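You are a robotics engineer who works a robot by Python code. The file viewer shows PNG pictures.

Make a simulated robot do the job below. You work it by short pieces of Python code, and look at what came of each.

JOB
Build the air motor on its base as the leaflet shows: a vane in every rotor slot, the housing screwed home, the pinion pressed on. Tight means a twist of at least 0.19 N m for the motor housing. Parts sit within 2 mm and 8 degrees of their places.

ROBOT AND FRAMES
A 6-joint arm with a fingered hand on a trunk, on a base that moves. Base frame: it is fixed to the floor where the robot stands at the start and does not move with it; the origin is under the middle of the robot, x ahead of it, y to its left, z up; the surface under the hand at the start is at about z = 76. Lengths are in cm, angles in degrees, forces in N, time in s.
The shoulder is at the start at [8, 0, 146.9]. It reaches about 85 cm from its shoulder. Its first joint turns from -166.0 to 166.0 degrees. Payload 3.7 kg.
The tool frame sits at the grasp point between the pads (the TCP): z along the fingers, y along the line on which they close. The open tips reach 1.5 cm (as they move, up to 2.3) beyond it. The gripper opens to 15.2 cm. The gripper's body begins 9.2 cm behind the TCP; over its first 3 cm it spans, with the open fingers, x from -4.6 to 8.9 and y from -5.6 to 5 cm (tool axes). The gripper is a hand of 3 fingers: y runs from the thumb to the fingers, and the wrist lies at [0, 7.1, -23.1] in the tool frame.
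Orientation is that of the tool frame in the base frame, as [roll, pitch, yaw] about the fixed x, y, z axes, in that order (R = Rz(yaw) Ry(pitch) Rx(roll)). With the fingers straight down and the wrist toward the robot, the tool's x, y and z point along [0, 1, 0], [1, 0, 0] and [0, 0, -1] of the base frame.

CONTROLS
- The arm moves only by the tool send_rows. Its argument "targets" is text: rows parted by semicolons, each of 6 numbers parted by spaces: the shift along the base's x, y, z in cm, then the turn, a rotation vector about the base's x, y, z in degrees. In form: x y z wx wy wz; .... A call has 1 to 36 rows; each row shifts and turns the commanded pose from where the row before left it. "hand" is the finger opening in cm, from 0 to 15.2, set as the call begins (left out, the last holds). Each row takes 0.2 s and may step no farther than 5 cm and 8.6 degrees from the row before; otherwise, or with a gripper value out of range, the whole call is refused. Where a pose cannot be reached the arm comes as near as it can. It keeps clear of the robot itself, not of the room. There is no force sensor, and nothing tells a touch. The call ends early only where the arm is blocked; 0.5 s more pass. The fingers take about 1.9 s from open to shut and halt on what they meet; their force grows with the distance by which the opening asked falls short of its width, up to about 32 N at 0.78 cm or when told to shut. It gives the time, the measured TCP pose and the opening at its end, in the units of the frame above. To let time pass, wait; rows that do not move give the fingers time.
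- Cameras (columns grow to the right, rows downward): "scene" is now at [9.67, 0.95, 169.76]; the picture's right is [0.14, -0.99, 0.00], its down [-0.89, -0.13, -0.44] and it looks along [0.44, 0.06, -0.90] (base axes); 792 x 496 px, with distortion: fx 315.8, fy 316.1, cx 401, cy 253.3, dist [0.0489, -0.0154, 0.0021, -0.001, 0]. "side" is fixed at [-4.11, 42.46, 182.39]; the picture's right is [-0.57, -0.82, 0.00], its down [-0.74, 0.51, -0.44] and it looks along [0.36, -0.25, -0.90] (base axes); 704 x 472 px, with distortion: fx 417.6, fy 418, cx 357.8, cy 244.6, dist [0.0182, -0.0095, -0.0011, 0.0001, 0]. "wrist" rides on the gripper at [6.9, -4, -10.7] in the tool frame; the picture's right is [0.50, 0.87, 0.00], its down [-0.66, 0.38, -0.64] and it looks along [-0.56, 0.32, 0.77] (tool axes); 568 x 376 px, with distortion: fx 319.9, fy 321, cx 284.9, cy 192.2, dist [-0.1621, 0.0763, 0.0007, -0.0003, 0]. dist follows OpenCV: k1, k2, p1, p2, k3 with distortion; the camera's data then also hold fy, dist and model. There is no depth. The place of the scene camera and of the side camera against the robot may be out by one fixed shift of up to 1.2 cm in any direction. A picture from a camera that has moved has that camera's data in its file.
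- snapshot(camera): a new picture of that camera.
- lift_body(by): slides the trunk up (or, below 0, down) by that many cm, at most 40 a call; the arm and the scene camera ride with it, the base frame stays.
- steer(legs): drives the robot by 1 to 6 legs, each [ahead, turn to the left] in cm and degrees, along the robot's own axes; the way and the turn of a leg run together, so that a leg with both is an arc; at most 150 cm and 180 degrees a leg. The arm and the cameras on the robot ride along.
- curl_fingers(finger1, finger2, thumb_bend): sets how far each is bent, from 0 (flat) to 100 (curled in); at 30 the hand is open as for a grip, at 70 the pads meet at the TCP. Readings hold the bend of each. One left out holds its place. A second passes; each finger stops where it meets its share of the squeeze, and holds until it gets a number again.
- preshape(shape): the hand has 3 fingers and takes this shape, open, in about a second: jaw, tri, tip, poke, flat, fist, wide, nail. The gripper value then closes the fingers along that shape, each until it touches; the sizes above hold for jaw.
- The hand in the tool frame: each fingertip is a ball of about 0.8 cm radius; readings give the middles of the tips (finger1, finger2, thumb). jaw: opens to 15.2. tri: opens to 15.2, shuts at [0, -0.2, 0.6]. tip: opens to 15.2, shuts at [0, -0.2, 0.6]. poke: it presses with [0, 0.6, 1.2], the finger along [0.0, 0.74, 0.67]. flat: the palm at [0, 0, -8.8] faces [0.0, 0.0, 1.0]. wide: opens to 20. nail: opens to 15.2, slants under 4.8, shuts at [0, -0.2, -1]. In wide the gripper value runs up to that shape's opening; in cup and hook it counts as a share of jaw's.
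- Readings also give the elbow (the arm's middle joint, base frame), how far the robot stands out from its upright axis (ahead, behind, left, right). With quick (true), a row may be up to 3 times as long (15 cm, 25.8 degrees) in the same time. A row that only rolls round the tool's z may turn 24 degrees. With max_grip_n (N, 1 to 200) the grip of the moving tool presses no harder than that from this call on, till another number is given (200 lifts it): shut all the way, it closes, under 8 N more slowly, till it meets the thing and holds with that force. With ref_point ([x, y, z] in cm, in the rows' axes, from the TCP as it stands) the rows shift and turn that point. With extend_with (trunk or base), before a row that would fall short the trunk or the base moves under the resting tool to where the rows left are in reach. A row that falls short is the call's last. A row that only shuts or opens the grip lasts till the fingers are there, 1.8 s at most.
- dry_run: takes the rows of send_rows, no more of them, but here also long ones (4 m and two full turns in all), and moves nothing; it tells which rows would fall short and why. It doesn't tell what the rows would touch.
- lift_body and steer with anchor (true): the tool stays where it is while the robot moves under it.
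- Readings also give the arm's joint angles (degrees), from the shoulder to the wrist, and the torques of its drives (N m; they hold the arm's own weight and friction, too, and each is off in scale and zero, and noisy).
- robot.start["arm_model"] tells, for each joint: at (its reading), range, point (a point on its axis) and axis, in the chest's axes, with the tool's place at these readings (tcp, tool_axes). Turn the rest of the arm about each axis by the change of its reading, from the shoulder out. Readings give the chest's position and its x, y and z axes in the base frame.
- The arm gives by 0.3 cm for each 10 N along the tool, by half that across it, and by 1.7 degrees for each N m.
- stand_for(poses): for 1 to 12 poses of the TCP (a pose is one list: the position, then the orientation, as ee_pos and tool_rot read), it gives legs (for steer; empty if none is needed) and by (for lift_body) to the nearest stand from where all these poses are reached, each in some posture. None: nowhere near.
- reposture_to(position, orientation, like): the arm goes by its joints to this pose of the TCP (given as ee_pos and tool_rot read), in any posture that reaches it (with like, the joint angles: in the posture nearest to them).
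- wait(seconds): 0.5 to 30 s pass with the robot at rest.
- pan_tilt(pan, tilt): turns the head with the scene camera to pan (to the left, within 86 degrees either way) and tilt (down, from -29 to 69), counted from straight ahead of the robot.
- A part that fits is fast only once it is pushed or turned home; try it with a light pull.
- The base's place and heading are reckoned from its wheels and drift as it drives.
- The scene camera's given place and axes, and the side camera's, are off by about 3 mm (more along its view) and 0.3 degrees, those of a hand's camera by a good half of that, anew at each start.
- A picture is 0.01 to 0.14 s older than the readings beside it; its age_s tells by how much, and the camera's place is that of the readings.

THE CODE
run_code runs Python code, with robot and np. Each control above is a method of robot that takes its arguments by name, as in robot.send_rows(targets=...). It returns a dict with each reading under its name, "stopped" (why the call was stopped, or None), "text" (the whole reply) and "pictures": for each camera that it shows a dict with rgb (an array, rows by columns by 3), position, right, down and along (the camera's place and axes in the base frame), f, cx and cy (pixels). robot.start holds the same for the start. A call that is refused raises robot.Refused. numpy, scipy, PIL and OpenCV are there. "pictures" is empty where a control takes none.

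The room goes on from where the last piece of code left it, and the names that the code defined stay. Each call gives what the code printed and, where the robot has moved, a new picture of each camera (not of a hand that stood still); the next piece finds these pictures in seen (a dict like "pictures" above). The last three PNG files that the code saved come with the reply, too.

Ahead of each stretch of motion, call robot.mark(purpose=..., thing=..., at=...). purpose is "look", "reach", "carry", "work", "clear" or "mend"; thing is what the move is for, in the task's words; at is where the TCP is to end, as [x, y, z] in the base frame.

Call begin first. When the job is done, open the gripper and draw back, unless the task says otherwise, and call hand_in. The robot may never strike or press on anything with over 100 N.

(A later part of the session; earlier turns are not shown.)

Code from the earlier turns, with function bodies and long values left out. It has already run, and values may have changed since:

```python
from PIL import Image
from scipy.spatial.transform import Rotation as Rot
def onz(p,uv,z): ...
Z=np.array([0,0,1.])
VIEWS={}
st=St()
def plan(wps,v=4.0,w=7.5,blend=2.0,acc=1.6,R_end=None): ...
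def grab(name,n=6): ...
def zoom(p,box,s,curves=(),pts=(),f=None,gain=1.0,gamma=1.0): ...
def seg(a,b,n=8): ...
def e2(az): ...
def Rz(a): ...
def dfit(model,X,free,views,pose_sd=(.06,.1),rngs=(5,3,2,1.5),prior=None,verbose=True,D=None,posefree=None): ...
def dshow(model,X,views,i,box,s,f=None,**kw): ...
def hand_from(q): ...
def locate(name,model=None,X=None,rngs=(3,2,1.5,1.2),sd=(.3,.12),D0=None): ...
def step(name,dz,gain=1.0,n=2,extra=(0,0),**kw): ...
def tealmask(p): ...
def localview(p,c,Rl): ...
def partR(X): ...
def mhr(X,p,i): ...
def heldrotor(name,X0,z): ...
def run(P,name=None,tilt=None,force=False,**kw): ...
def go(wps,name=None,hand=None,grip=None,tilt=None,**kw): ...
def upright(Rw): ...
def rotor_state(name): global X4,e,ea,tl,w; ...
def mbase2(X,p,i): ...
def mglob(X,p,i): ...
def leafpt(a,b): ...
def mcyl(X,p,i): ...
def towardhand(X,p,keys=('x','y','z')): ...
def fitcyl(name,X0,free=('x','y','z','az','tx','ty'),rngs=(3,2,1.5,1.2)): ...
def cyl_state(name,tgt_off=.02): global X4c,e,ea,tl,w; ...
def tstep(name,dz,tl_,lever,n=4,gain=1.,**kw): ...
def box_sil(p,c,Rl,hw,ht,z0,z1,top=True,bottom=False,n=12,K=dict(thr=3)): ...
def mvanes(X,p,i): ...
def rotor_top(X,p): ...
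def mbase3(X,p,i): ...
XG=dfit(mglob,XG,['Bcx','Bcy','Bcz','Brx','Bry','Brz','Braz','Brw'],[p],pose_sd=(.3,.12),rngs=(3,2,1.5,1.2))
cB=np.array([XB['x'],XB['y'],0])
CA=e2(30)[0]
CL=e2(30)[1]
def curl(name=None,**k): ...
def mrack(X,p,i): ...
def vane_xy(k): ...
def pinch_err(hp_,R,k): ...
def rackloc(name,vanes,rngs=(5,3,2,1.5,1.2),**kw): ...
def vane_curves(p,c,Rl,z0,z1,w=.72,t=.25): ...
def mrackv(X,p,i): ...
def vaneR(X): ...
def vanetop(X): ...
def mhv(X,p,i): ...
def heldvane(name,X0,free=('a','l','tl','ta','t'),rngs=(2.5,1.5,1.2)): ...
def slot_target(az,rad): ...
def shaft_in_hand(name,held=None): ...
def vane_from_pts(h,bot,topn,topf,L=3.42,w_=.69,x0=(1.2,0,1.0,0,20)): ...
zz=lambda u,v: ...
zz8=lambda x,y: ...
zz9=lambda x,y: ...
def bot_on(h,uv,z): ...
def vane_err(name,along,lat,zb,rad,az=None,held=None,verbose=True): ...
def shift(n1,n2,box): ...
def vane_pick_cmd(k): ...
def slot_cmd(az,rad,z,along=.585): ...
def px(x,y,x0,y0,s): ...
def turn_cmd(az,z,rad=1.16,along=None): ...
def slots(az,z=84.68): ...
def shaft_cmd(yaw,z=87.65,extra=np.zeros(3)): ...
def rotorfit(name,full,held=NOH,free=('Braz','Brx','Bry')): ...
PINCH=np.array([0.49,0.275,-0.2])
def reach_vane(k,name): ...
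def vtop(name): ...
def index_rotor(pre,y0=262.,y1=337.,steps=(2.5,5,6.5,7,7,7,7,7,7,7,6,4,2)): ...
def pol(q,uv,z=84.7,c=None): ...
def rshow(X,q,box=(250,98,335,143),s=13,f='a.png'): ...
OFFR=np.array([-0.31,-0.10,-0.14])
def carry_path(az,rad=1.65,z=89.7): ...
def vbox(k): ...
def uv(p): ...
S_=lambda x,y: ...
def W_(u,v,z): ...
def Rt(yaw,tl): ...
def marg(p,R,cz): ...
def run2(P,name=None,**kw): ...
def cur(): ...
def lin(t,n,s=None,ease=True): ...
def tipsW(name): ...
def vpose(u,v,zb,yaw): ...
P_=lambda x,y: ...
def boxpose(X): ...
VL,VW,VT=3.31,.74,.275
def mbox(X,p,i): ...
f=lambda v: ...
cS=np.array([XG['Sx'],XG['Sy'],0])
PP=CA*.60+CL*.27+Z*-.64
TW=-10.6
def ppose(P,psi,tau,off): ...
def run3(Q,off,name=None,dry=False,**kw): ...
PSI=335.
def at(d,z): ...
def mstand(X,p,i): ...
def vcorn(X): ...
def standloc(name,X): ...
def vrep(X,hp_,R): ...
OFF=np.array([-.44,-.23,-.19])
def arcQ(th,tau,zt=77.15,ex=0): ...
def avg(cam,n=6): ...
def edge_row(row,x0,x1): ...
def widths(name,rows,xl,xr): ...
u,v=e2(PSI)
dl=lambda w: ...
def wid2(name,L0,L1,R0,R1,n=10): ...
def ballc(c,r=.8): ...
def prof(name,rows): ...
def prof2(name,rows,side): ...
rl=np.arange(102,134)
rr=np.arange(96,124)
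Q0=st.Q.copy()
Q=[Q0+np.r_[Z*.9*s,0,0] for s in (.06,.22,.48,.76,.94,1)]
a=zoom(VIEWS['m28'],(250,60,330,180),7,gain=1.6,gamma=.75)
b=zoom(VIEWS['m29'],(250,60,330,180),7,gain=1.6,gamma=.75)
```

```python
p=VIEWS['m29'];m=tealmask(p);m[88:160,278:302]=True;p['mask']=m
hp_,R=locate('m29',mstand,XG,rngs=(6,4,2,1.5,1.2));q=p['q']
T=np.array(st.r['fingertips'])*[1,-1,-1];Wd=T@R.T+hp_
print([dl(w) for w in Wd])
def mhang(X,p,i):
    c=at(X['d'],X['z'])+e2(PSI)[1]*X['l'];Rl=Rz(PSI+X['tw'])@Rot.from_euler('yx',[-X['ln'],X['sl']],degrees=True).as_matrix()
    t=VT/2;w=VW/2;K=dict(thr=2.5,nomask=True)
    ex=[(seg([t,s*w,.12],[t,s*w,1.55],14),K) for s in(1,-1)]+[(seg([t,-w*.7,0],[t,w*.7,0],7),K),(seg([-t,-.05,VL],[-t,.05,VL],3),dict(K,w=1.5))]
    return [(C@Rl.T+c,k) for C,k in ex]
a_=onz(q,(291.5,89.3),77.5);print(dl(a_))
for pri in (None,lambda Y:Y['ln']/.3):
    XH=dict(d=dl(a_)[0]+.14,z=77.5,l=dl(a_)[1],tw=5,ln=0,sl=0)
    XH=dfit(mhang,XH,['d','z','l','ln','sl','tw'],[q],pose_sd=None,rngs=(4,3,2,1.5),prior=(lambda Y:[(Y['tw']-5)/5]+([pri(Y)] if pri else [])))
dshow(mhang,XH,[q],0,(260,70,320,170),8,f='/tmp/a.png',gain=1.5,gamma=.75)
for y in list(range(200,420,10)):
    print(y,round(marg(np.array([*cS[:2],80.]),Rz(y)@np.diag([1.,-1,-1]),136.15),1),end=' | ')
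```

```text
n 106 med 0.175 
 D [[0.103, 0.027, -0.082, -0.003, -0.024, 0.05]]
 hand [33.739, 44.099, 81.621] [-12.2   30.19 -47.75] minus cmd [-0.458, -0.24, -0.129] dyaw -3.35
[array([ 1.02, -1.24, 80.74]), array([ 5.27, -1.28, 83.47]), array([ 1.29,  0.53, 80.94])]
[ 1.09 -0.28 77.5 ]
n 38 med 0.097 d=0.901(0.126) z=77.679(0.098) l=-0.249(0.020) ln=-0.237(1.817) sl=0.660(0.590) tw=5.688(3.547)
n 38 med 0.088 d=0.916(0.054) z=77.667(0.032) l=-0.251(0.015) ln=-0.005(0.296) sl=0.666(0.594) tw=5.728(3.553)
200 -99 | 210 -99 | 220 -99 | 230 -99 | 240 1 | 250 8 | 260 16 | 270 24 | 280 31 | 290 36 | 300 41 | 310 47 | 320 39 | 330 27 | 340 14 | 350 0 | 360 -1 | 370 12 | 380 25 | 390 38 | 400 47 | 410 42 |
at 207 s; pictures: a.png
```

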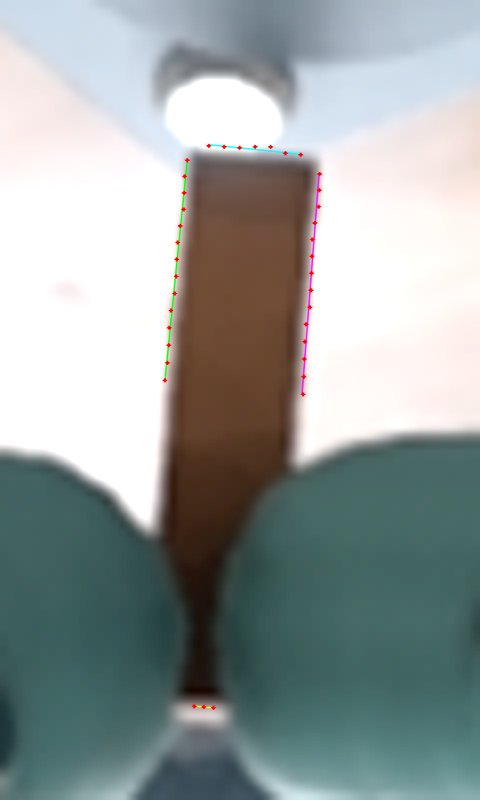

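```python
Q0=st.Q.copy()
S=lambda x:np.clip(x,0,1)**2*(3-2*np.clip(x,0,1))
Q=[Q0+np.r_[Z*.8*S(s/.45)+(u*2.5+v*.25)*S((s-.2)/.8),0,0] for s in np.linspace(0,1,13)[1:]]
robot.mark(purpose='mend',thing='vane 5',at=[float(x) for x in st.p+u*2.5+Z*.8])
r=run3(Q,OFF);grab('m30',12)
zoom(VIEWS['m30'],(240,50,340,180),7,gain=1.6,gamma=.75,f='/tmp/a.png')
```

```text
rows 12 min margin 29.7 at 11
max step 0.39 0.0
t 209.8 stop None ee [36.21, 43.14, 82.36] [167.8, 30.2, -47.9] w 0.29 | cmd [36.57 43.51 82.55] 315.6
  q [-85.8, 14.1, 0.0, 82.1, 8.4, -56.9, -141.8] tq [-0.09, 9.18, -0.45, 3.01, 0.28, 0.88, 0.0] tips [[0.91, 0.57, 0.63], [-3.84, 2.3, 0.6], [0.0, -0.98, 0.59]] bend [69.0, 50.0, 69.0] chest [24.89, -2.32, 136.13] [24.69, -2.33, -10.8]
at 210 s; pictures: scene, wrist, side, a.png
```

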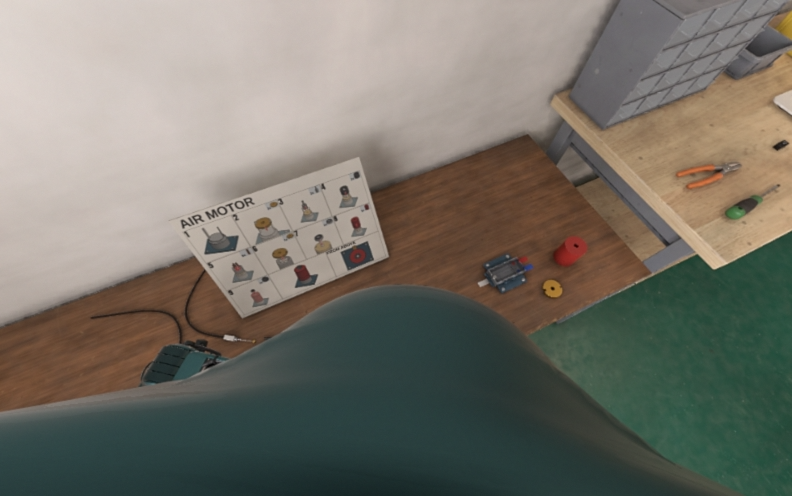

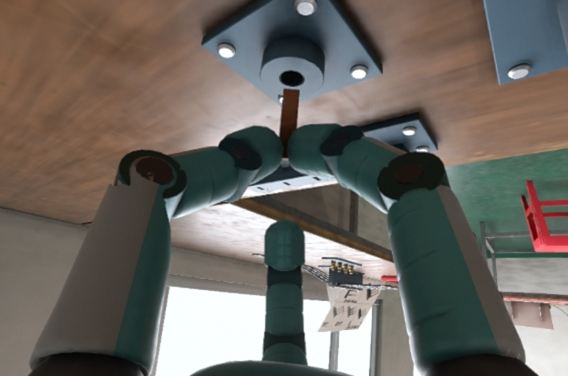

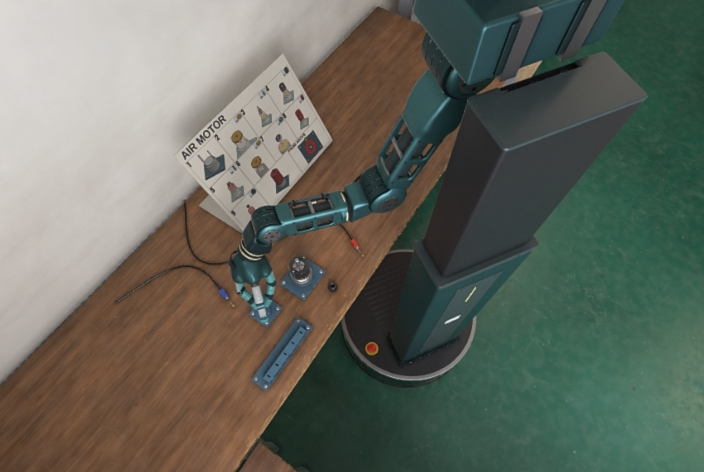

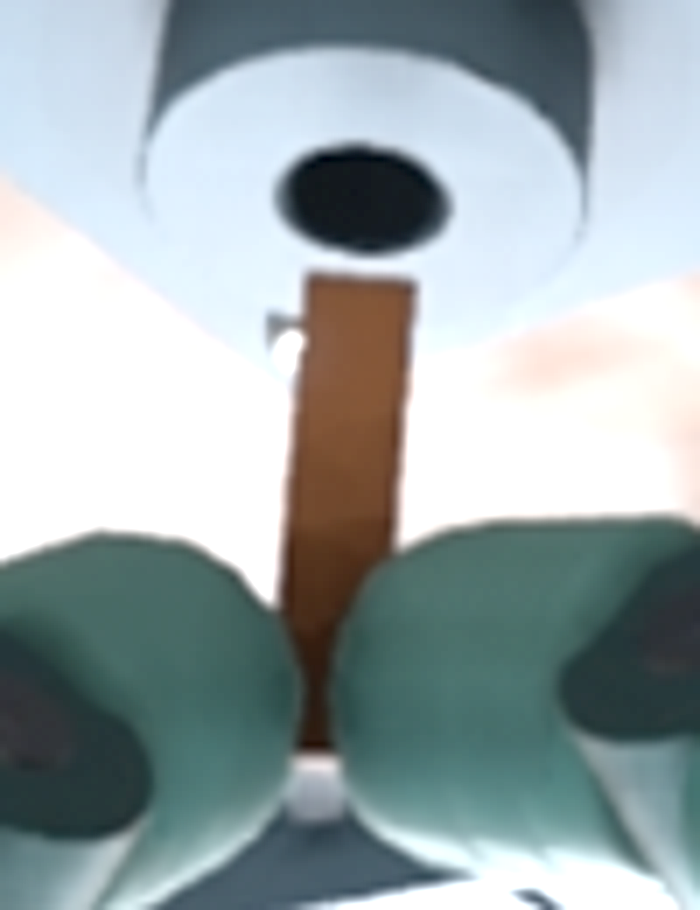

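```python
def hangfit(name,X0,rows=(86,160)):
    p=VIEWS[name];m=tealmask(p);m[rows[0]:rows[1],278:303]=True;p['mask']=m
    hp_,R=locate(name,mstand,XG,rngs=(6,4,2,1.5,1.2));q=p['q']
    T=np.array(st.r['fingertips'])*[1,-1,-1];Wd=T@R.T+hp_;print([dl(w) for w in Wd])
    X=dfit(mhang,X0,['d','z','l','ln','sl','tw'],[q],pose_sd=None,rngs=(4,3,2,1.5),prior=lambda Y:[(Y['tw']-5)/5,Y['ln']/.5])
    return X,q
X0=dict(XH,d=XH['d']-2.45,z=XH['z']+.8,l=XH['l']+.15)
XH2,q=hangfit('m30',X0)
dshow(mhang,XH2,[q],0,(260,60,320,170),8,f='/tmp/a.png',gain=1.2,gamma=.85)
# hole centre seen directly
for pt in [(240+278/7-.5,50+198/7-.5),(240+450/7-.5,50+203/7-.5),(240+366/7-.5,50+143/7-.5),(240+362/7-.5,50+255/7-.5)]: print(dl(onz(q,pt,77.75)))
```

```text
n 126 med 0.162 
 D [[0.048, -0.017, -0.05, -0.011, -0.075, 0.007]]
 hand [36.2, 43.175, 82.46] [-12.1   30.16 -47.97] minus cmd [-0.369, -0.334, -0.09] dyaw -3.57
[array([-1.6 , -1.03, 81.57]), array([ 2.66, -1.06, 84.3 ]), array([-1.34,  0.73, 81.78])]
n 37 med 0.184 d=-2.041(0.065) z=78.654(0.040) l=0.005(0.016) ln=0.161(0.491) sl=0.674(0.685) tw=0.274(3.751)
[-1.45  0.54 77.75]
[-1.72 -0.58 77.75]
[-2.16  0.07 77.75]
[-1.   -0.11 77.75]
at 210 s; pictures: a.png
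```

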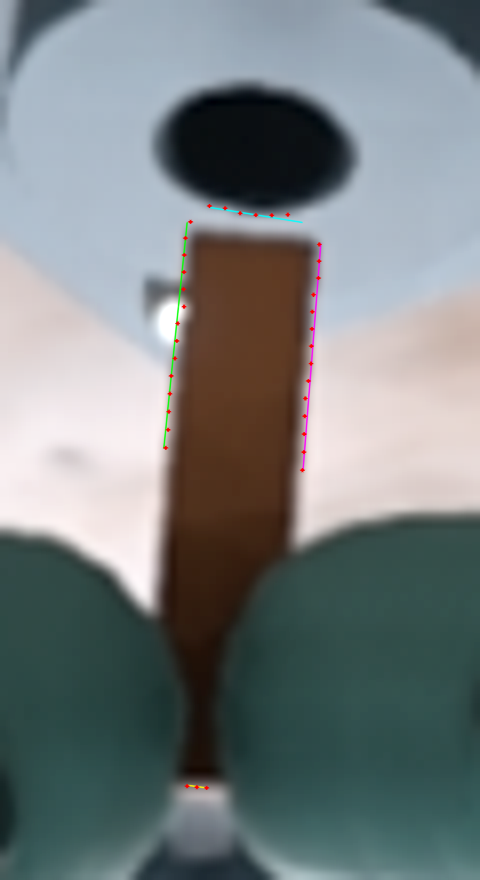

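```python
C=np.array(q['position']);cd=-(C-cS)@u-1.5
def slope(pt):
    w=onz(q,pt,77.75);return (C[2]-77.75)/(-(w-cS)@u-1.5-cd)
for fr,tr in((88.8,157.6),(89.2,157.2),(88.5,158)):
    s1=slope((291.2,fr));s2=slope((285,tr))
    # C2 - s1*x = z ; C2 - s2*(x+VT) = z+VL
    x=(VL+s2*VT)/(s1-s2);z=C[2]-s1*x;print(fr,tr,'front d %.2f centre d %.2f z %.2f'%(cd+x,cd+x+VT/2,z),dl(onz(q,(291.2,fr),z)))
print(VIEWS['m30']['rgb'][86:93,291].tolist(),VIEWS['m30']['rgb'][154:162,285].tolist())
```

```text
88.8 157.6 front d -1.68 centre d -1.54 z 78.42 [-1.68 -0.05 78.42]
89.2 157.2 front d -1.53 centre d -1.40 z 78.33 [-1.53 -0.06 78.33]
88.5 158 front d -1.80 centre d -1.66 z 78.49 [-1.8  -0.03 78.49]
[[68, 76, 84], [142, 150, 160], [137, 140, 147], [90, 82, 83], [58, 40, 32], [61, 36, 24], [64, 37, 22]] [[16, 9, 5], [17, 9, 5], [14, 6, 3], [46, 37, 36], [109, 101, 101], [144, 138, 140], [116, 115, 121], [97, 102, 109]]
at 210 s; pictures: none, as the robot has not moved
```

```python
Q0=st.Q.copy()
Q=[Q0+np.r_[(-Z*.62+u*.05+v*.02)*s,0,0] for s in (.15,.5,.85,1)]
r=run3(Q,OFF);grab('m31',8)
zoom(VIEWS['m31'],(240,50,340,180),7,gain=1.3,gamma=.75,f='/tmp/a.png')
```

```text
rows 4 min margin 29.3 at 3
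max step 0.22 0.0
t 211.0 stop None ee [36.24, 43.33, 81.88] [167.8, 30.2, -47.9] w 0.29 | cmd [36.62 43.51 81.93] 315.6
  q [-85.7, 14.2, 0.0, 80.5, 8.6, -55.4, -142.1] tq [-0.05, 9.05, -0.46, 2.99, 0.29, 0.91, 0.0] tips [[0.91, 0.57, 0.63], [-3.84, 2.3, 0.6], [0.0, -0.98, 0.59]] bend [69.0, 50.0, 69.0] chest [24.89, -2.31, 136.13] [24.69, -2.33, -10.8]
at 211 s; pictures: scene, wrist, side, a.png
```

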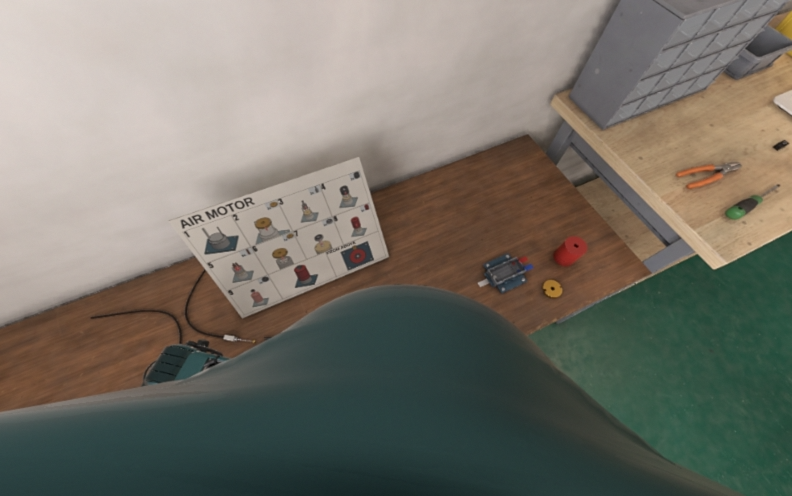

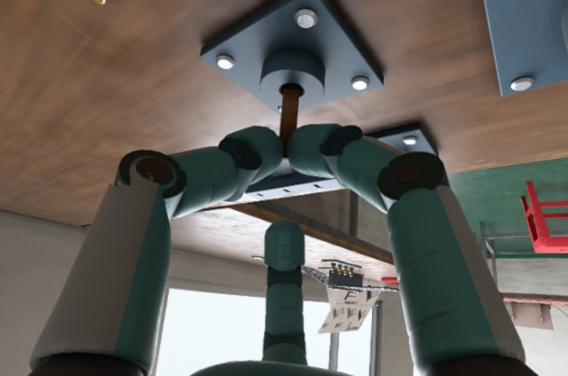

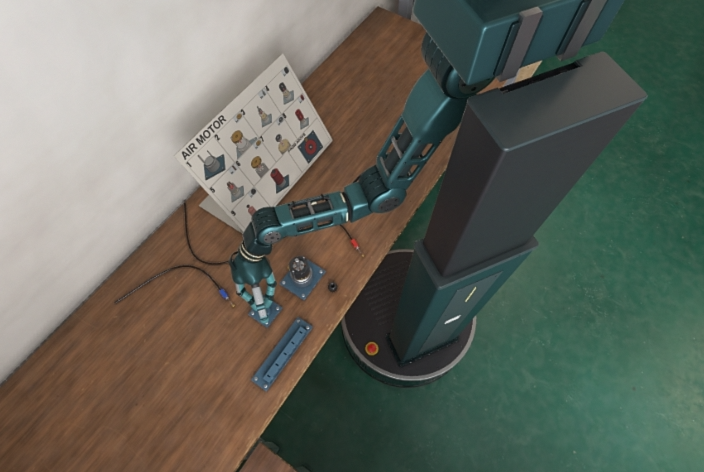

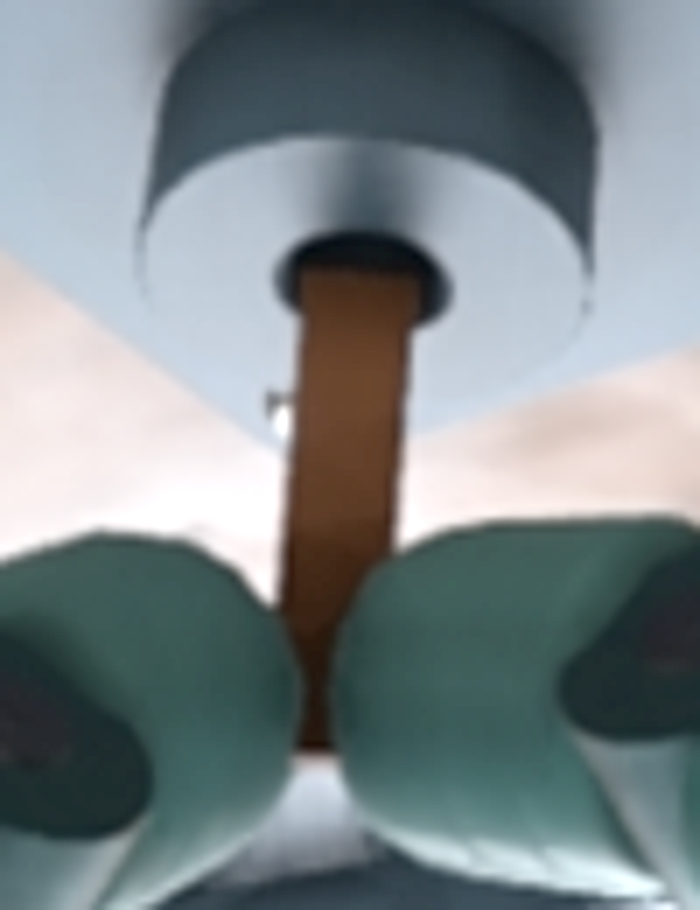

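```python
print(PP,TW); print(PINCH,OFFR)
hp30,R30=hand_from(VIEWS['m30']['q'])
top=at(-1.52,81.65)+v*(-.08);PPn=R30.T@(top-hp30);print('top in hand',PPn,PPn@CA,PPn@CL)
Q0=st.Q.copy()
Q=[Q0+np.r_[(-Z*.9)*s,0,0] for s in (.15,.45,.8,1)]
r=run3(Q,OFF);grab('m32',8)
zoom(VIEWS['m32'],(240,60,340,180),7,gain=1.3,gamma=.75,f='/tmp/a.png')
```

```text
[ 0.38  0.53 -0.64] -10.6
[ 0.49  0.28 -0.2 ] [-0.31 -0.1  -0.14]
top in hand [ 0.49  0.29 -0.61] 0.566448488183344 0.009628884784380598
rows 4 min margin 28.9 at 3
max step 0.32 0.0
t 212.1 stop None ee [36.32, 43.4, 80.94] [167.8, 30.2, -47.9] w 0.29 | cmd [36.62 43.51 81.03] 315.6
  q [-85.7, 14.5, 0.0, 78.2, 8.8, -53.5, -142.5] tq [-0.38, 9.01, -0.44, 3.01, 0.24, 0.86, 0.03] tips [[0.91, 0.57, 0.63], [-3.84, 2.3, 0.6], [0.0, -0.98, 0.59]] bend [69.0, 50.0, 69.0] chest [24.89, -2.31, 136.13] [24.69, -2.33, -10.8]
at 212 s; pictures: scene, wrist, side, a.png
```

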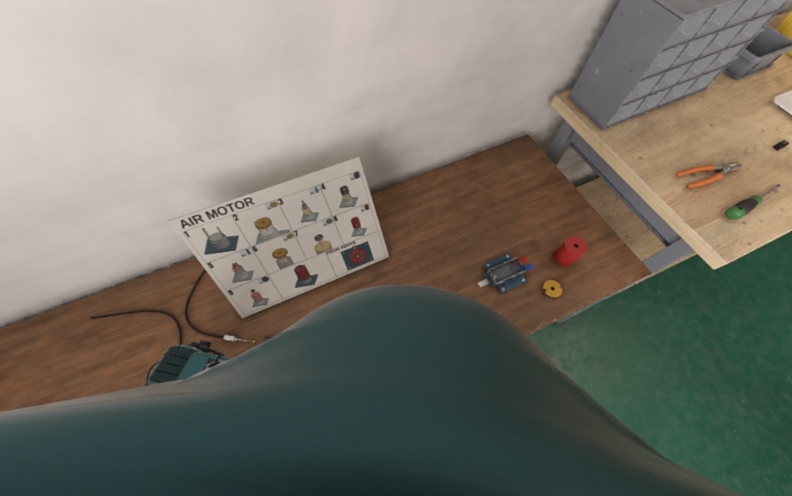

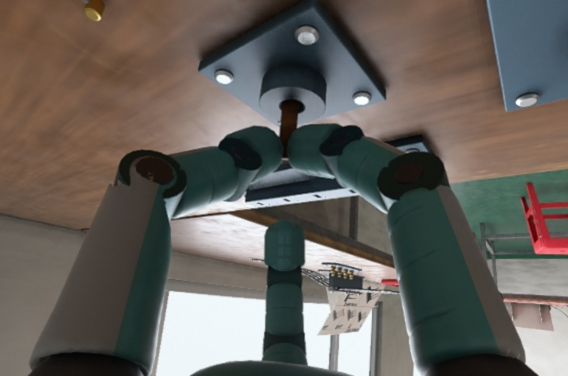

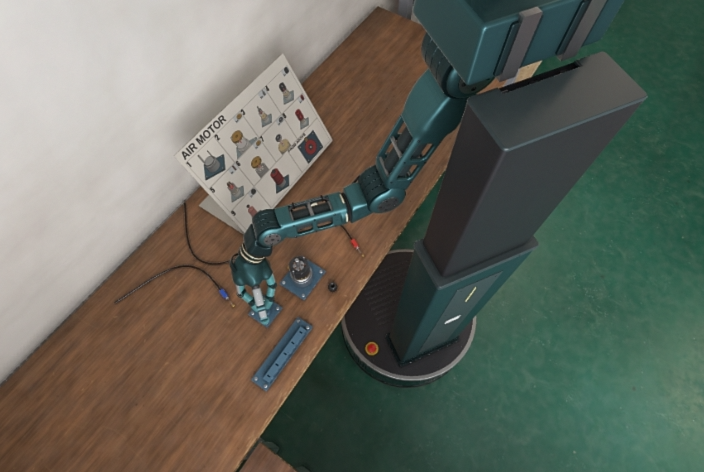

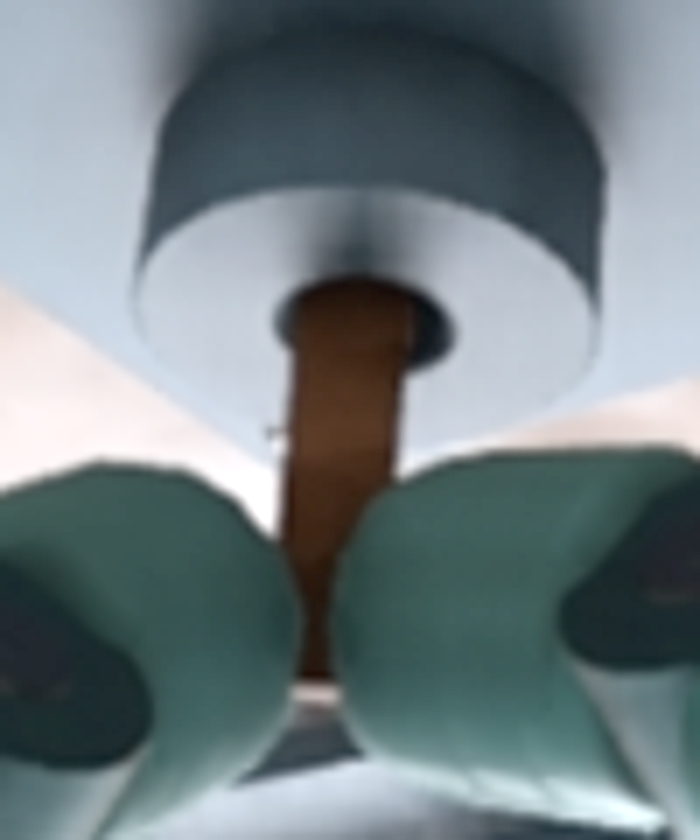

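```python
Rh=st.R@np.diag([1.,-1,-1])
Q0=st.Q.copy();Q0[:3]+=Rh@(PPn-PP);PP=PPn.copy()
print(ppose(Q0[:3],Q0[3],Q0[4],OFF)[0]-st.p)
Q=[]
for s in np.linspace(0,1,17)[1:]:
    Q.append(np.r_[Q0[:3]-v*.08*S(s/.3)-Z*.05*s,PSI-60*S((s-.25)/.75),32*(1-S(s/.65))])
for a in Q[::3]:
    pp,RR,yy,_=ppose(a[:3],a[3],a[4],OFF);cam=pp+RR@np.array([6.9,-4,-10.7]);print(np.round(a[3:],1),np.round(uv(cam),1),cam[2].round(1),'to motor %.1f'%np.linalg.norm(cam[:2]-cB[:2]))
r=run3(Q,OFF);grab('m33',8)
zoom(VIEWS['m33'],(240,90,340,210),7,gain=1.3,gamma=.75,f='/tmp/a.png')
```

```text
[ 0. -0.  0.]
[335.   31.2] [59.7 18.7] 86.1 to motor 13.3
[335.   21.4] [58.8 19.5] 88.1 to motor 12.9
[325.6   8. ] [56.4 20. ] 90.4 to motor 11.0
[305.    0.1] [53.4 19.7] 91.5 to motor 8.6
[284.4   0. ] [50.8 19.1] 91.5 to motor 6.5
[275.   0.] [49.6 19.2] 91.5 to motor 6.1
rows 16 min margin 11.5 at 15
max step 0.08 7.57
t 215.7 stop None ee [36.42, 43.82, 80.67] [-180.0, 0.0, -104.4] w 0.28 | cmd [36.61 44.02 80.78] 255.6
  q [-104.8, 40.0, 0.0, 38.9, -37.7, -92.8, -68.9] tq [0.05, 12.82, -0.41, 2.46, -0.5, -0.12, -0.03] tips [[0.91, 0.57, 0.63], [-3.84, 2.3, 0.6], [0.0, -0.98, 0.59]] bend [69.0, 50.0, 69.0] chest [24.89, -2.31, 136.13] [24.69, -2.33, -10.8]
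at 216 s; pictures: scene, wrist, side, a.png
```

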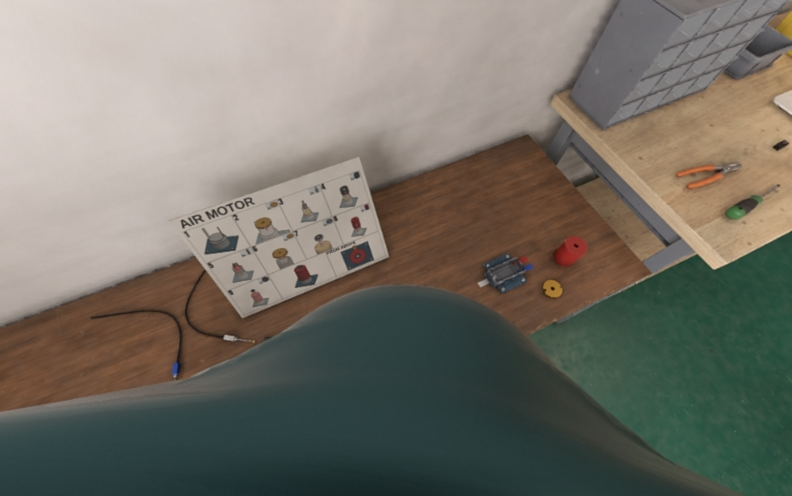

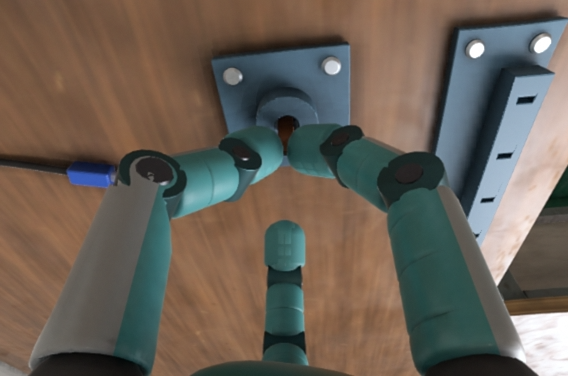

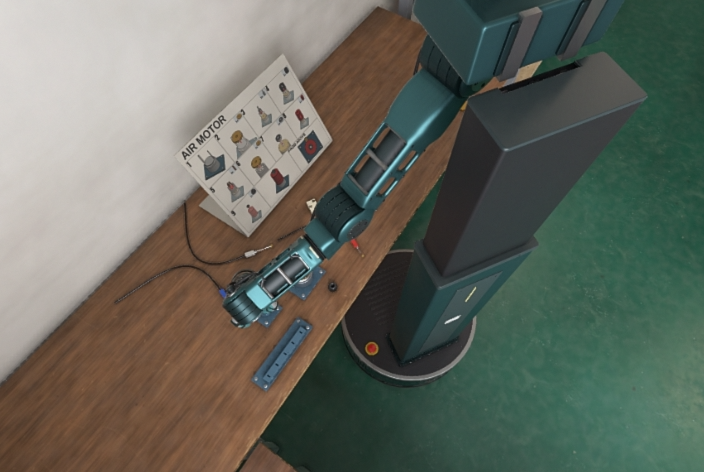

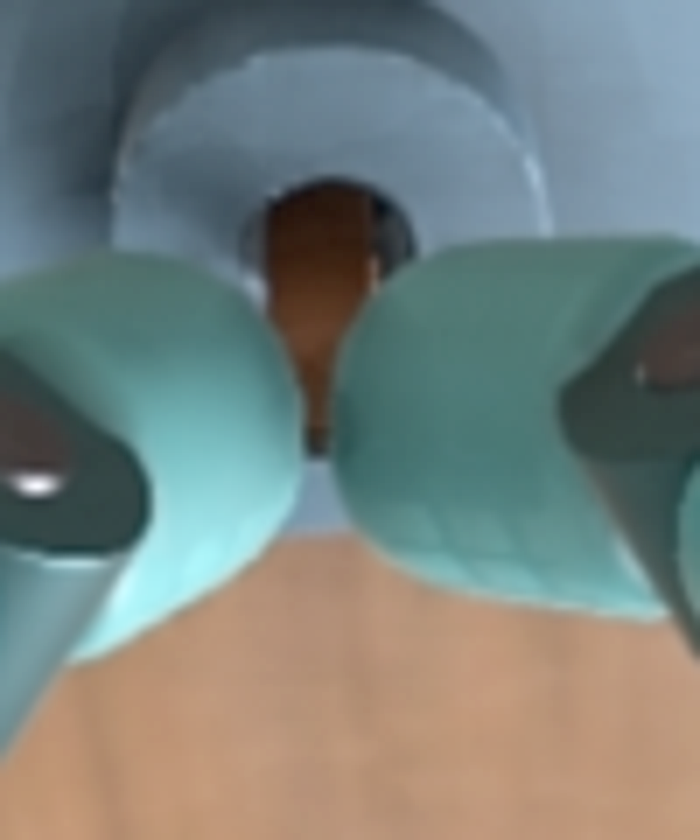

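```python
r=curl(None,finger1=59,thumb_bend=59)
grab('m34',10)
zoom(VIEWS['m34'],(240,90,340,190),8,gain=1.3,gamma=.75,f='/tmp/a.png')
```

```text
t 217.2 stop None ee [36.41, 43.82, 80.67] [-180.0, 0.0, -104.3] w 3.07 | cmd [36.61 44.02 80.78] 255.6
  q [-104.8, 40.0, 0.0, 38.9, -37.7, -92.8, -69.0] tq [-0.21, 12.71, -0.46, 2.46, -0.55, -0.21, -0.03] tips [[2.02, 1.14, 0.6], [-3.84, 2.3, 0.6], [0.03, -2.86, 0.61]] bend [62.0, 50.0, 60.0] chest [24.9, -2.3, 136.13] [24.69, -2.33, -10.8]
at 217 s; pictures: scene, wrist, side, a.png
```

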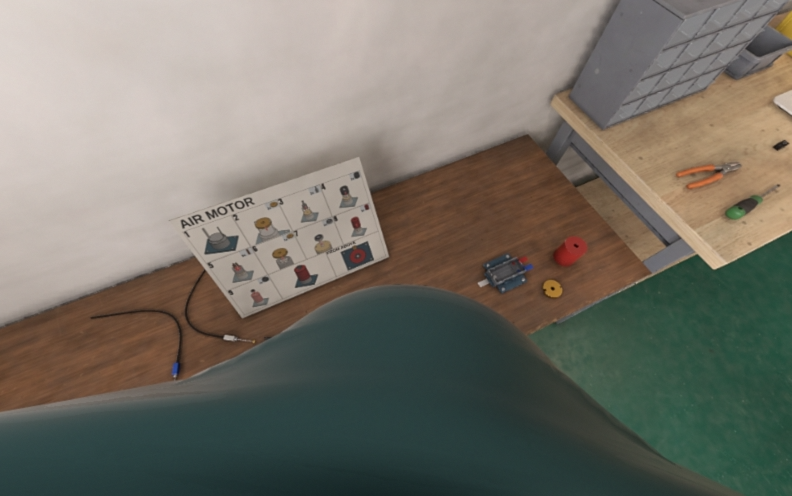

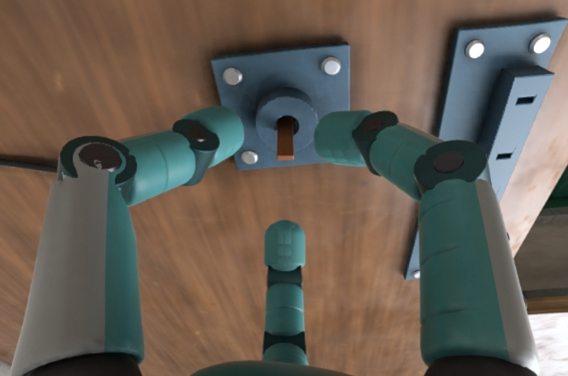

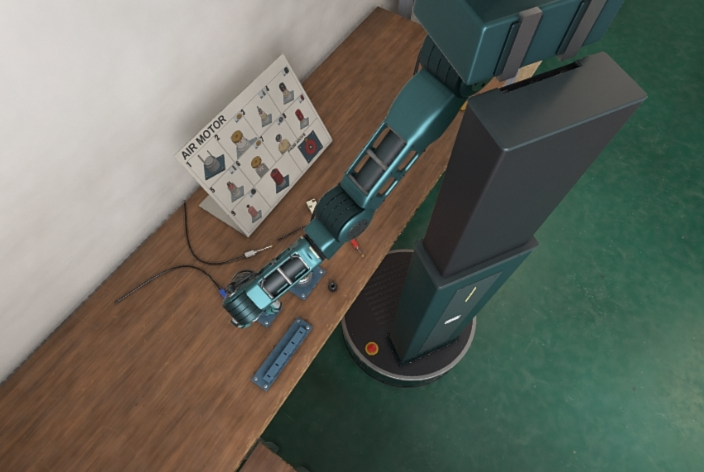

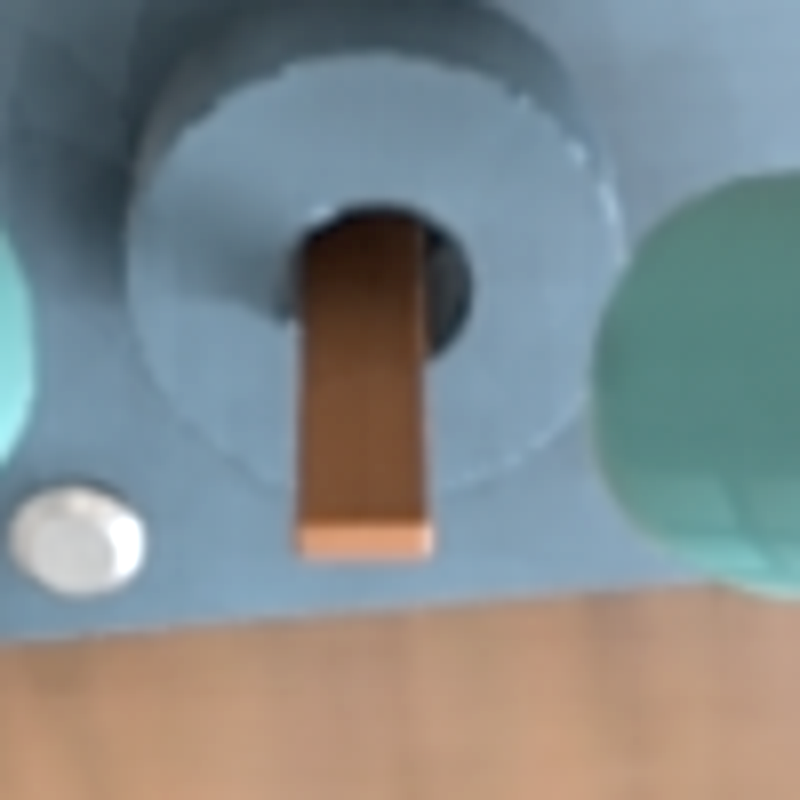

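```python
def vpose(X):
    c=np.array([cS[0]+X['x'],cS[1]+X['y'],X['z']]);Rl=Rz(X['az'])@Rot.from_euler('yx',[X['lw'],X['lt']],degrees=True).as_matrix()   # x width, y thickness, origin top centre
    return c,Rl
def vcor(X):
    c,Rl=vpose(X);return np.array([[x,y,z] for x in(-VW/2,VW/2) for y in(-VT/2,VT/2) for z in(0,-2.2)])@Rl.T+c
def mfree(X,p,i):
    c,Rl=vpose(X);w,t=VW/2,VT/2;K=dict(thr=2.5,nomask=True);C=Rl.T@(np.array(p['position'])-c)
    ex=[(seg([-w*.75,s*t,0],[w*.75,s*t,0],7),K) for s in(1,-1)]+[(seg([s*w,-t*.4,0],[s*w,t*.4,0],3),K) for s in(1,-1)]
    if abs(C[1])>abs(C[0]): sy=np.sign(C[1]);ex+=[(seg([s*w,sy*t if abs(C[0])<w or s!=np.sign(C[0]) else -sy*t,-.2],[s*w,sy*t if abs(C[0])<w or s!=np.sign(C[0]) else -sy*t,-1.7],12),K) for s in(1,-1)]
    else: sx=np.sign(C[0]);ex+=[(seg([sx*w if abs(C[1])<t or s!=np.sign(C[1]) else -sx*w,s*t,-.2],[sx*w if abs(C[1])<t or s!=np.sign(C[1]) else -sx*w,s*t,-1.7],12),K) for s in(1,-1)]
    return [(A@Rl.T+c,k) for A,k in ex]
p=VIEWS['m34'];m=tealmask(p);m[115:163,275:297]=True;p['mask']=m
hp_,R=locate('m34',mstand,XG,rngs=(6,4,2,1.5,1.2));q34=p['q']
for z in(79.3,79.79,80.2):
    a=onz(q34,px(300,542,240,90,8),z);b=onz(q34,px(433,542,240,90,8),z);print(z,(a+b)/2-cS,np.linalg.norm(a-b),np.degrees(np.arctan2(*(a-b)[1::-1])))
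a=onz(q34,px(366,542,240,90,8),79.75)
XV=dict(x=a[0]-cS[0],y=a[1]-cS[1],z=79.75,az=15,lw=0,lt=-5)
XV=dfit(mfree,XV,['x','y','z','az','lw','lt'],[q34],pose_sd=None,rngs=(3,2,1.5),prior=lambda Y:[(Y['z']-79.75)/.1])
dshow(mfree,XV,[q34],0,(255,100,320,170),10,f='/tmp/a.png',gain=1.2,gamma=.85)
c,Rl=vpose(XV);print('foot',c-Rl[:,2]*VL-cS,'rim',c-Rl[:,2]*2.0-cS)
```

```text
n 142 med 0.146 
 D [[0.025, 0.094, -0.15, 0.07, -0.116, 0.05]]
 hand [36.287, 43.964, 80.627] [   0.06    0.17 -104.28] minus cmd [-0.323, -0.052, -0.152] dyaw 0.12
79.3 [-0.14  0.71 79.3 ] 0.7492042200007337 15.818096758483838
79.79 [-0.05  0.4  79.79] 0.7186365106804837 15.818096758483101
80.2 [ 0.03  0.13 80.2 ] 0.6930594477798697 15.818096758483215
n 42 med 0.071 x=-0.049(0.018) y=0.452(0.056) z=79.714(0.085) az=16.864(3.311) lw=-0.308(1.396) lt=-18.105(3.027)
foot [ 0.27 -0.53 76.57] rim [ 0.14 -0.14 77.81]
at 217 s; pictures: a.png
```

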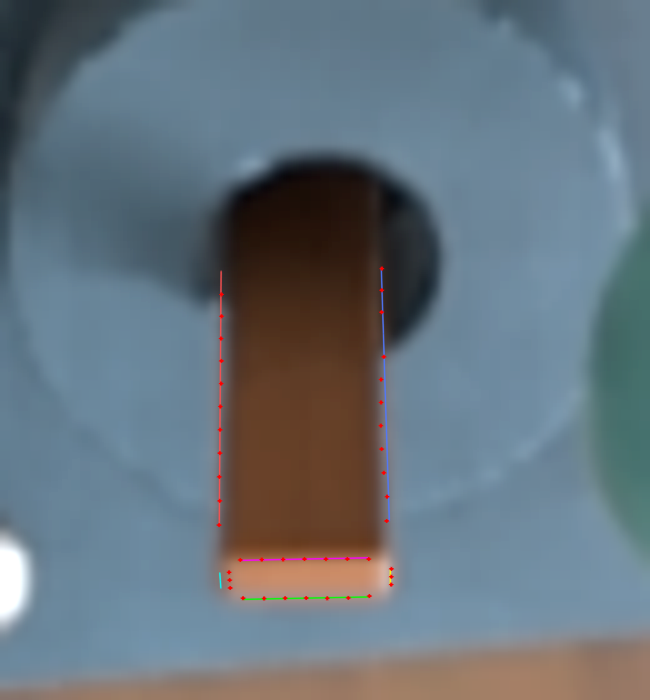

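```python
st.tilt=np.zeros(3);st.tl=0
yw=345.
t=np.array([cS[0]+.0,cS[1]+.15,80.05])-Rz(yw)@PINCH-OFFR
print(t,st.p,marg(t,Rz(yw)@np.diag([1.,-1,-1]),136.15))
```

```text
[36.16 43.4  80.39] [36.61 44.02 80.78] 7
at 217 s; pictures: none, as the robot has not moved
```

```python
robot.mark(purpose='mend',thing='vane 5',at=t.round(1).tolist())
P=plan([(t[0],t[1],t[2],yw)],w=8.3,acc=2.0)
r=run(P);grab('m35',10)
zoom(VIEWS['m35'],(240,90,340,190),8,gain=1.3,gamma=.75,f='/tmp/a.png')
```

```text
rows 13 min margin 7.5 at 12 end q [ -98.77   18.37    0.     76.22   -9.9   -55.69 -164.54]
t 220.2 stop None ee [35.83, 43.22, 80.22] [179.6, -0.3, -15.1] w 3.48 | cmd [36.16 43.41 80.39] 345.0
  q [-99.4, 18.4, 0.0, 76.1, -10.6, -56.0, -163.7] tq [-0.53, 9.18, -0.42, 3.36, -0.1, 0.84, -0.07] tips [[2.42, 1.4, 0.53], [-3.84, 2.3, 0.6], [0.03, -2.86, 0.61]] bend [59.0, 50.0, 60.0] chest [24.9, -2.3, 136.13] [24.69, -2.33, -10.8]
at 220 s; pictures: scene, wrist, side, a.png
```

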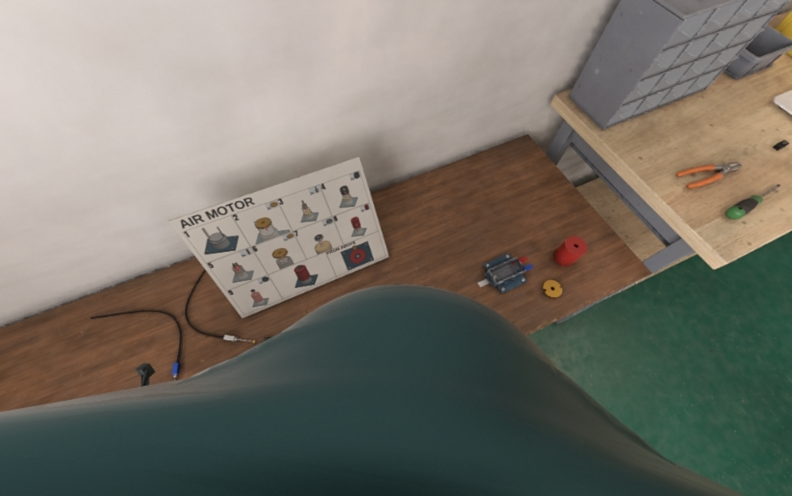

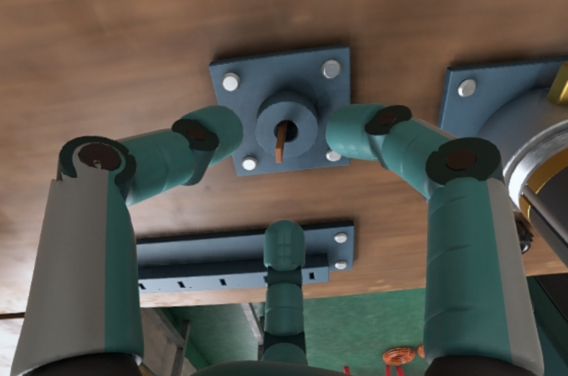

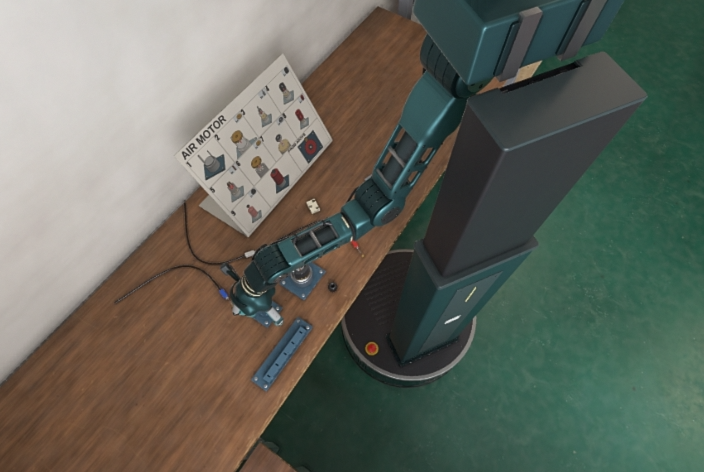

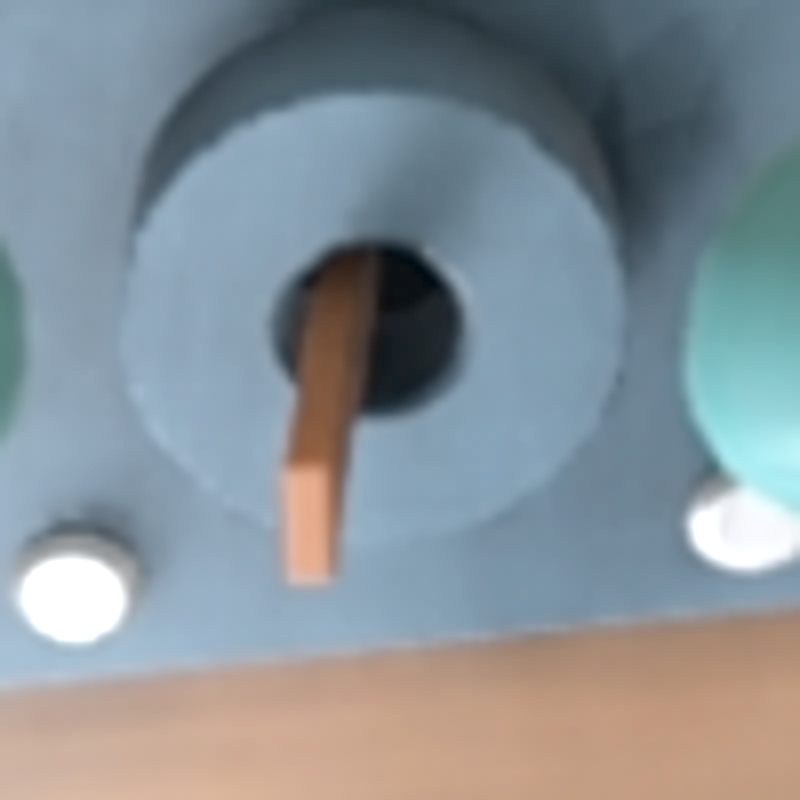

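```python
p=VIEWS['m35'];m=tealmask(p);m[118:166,272:290]=True;p['mask']=m
hp_,R=locate('m35',mstand,XG,rngs=(6,4,2,1.5,1.2));q35=p['q']
for z in(79.3,79.55,79.79,80.0,80.2):
    print(z,onz(q34,px(366,542,240,90,8),z)-cS,onz(q35,px(308,523,240,90,8),z)-cS)
XV=dfit(mfree,dict(XV,lt=-8,x=0,y=.4),['x','y','z','az','lw','lt'],[q34,q35],pose_sd=None,rngs=(3,2,1.5))
a=dshow(mfree,XV,[q34,q35],0,(255,100,320,170),9,gain=1.2,gamma=.85);b=dshow(mfree,XV,[q34,q35],1,(255,100,320,170),9,gain=1.2,gamma=.85)
Image.fromarray(np.hstack([a,b])).save('/tmp/a.png')
c,Rl=vpose(XV);print('foot',c-Rl[:,2]*VL-cS,'rim',c-Rl[:,2]*2.0-cS)
cc=R.T@(c-hp_);print('top in hand a %.2f l %.2f z %.2f'%(cc@CA,cc@CL,cc[2]))
```

```text
n 162 med 0.169 
 D [[0.027, 0.028, 0.033, -0.015, -0.073, 0.016]]
 hand [35.79, 43.231, 80.297] [ -0.32  -0.32 -15.04] minus cmd [-0.369, -0.174, -0.093] dyaw -0.04
79.3 [-0.13  0.71 79.3 ] [-0.39  0.3  79.3 ]
79.55 [-0.09  0.55 79.55] [-0.23  0.33 79.55]
79.79 [-0.05  0.4  79.79] [-0.07  0.37 79.79]
80.0 [-0.01  0.26 80.  ] [ 0.06  0.4  80.  ]
80.2 [ 0.03  0.13 80.2 ] [ 0.19  0.43 80.2 ]
n 78 med 0.134 x=-0.021(0.009) y=0.363(0.007) z=79.894(0.016) az=14.228(1.005) lw=-1.029(0.548) lt=-3.602(0.586)
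foot [ 0.09  0.18 76.59] rim [ 0.05  0.25 77.9 ]
top in hand a 0.67 l 0.26 z -0.40
at 220 s; pictures: a.png
```

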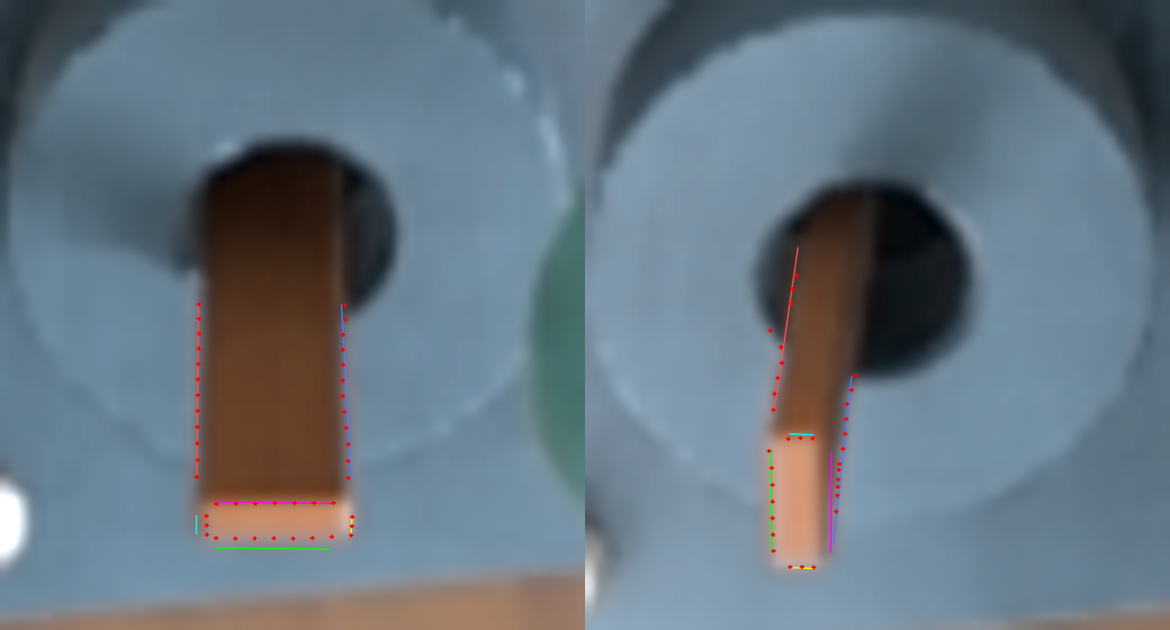

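```python
e=(R@(CA*.07+CL*.17))[:2];ea=0
r=step(None,-.33)
grab('m36',6)
p=VIEWS['m36'];m=tealmask(p);m[118:172,272:292]=True;p['mask']=m
hp_,R=locate('m36',mstand,XG,rngs=(6,4,2,1.5,1.2))
c=np.array([cS[0]-.05,cS[1]+.38,79.83]);cc=R.T@(c-hp_);print('top in hand a %.2f l %.2f z %.2f'%(cc@CA,cc@CL,cc[2]))
```

```text
rows 2 min margin 7.5 at 0 end q [ -98.75   18.75    0.     74.91   -9.99  -54.78 -164.37]
t 220.8 stop None ee [35.77, 43.41, 80.0] [179.9, -0.2, -15.1] w 3.48 | cmd [36.18 43.59 80.06] 345.0
  q [-99.4, 18.6, 0.0, 75.2, -10.7, -55.2, -163.5] tq [-0.26, 9.4, -0.56, 3.09, -0.27, 0.87, 0.02] tips [[2.42, 1.4, 0.53], [-3.84, 2.3, 0.6], [0.03, -2.86, 0.61]] bend [59.0, 50.0, 60.0] chest [24.9, -2.29, 136.13] [24.69, -2.33, -10.8]
n 166 med 0.174 
 D [[0.015, -0.111, 0.033, -0.02, -0.114, 0.018]]
 hand [35.79, 43.356, 80.06] [ -0.16  -0.21 -15.2 ] minus cmd [-0.393, -0.231, -0.0] dyaw -0.20
top in hand a 0.62 l 0.17 z -0.23
at 221 s; pictures: scene, wrist, side
```

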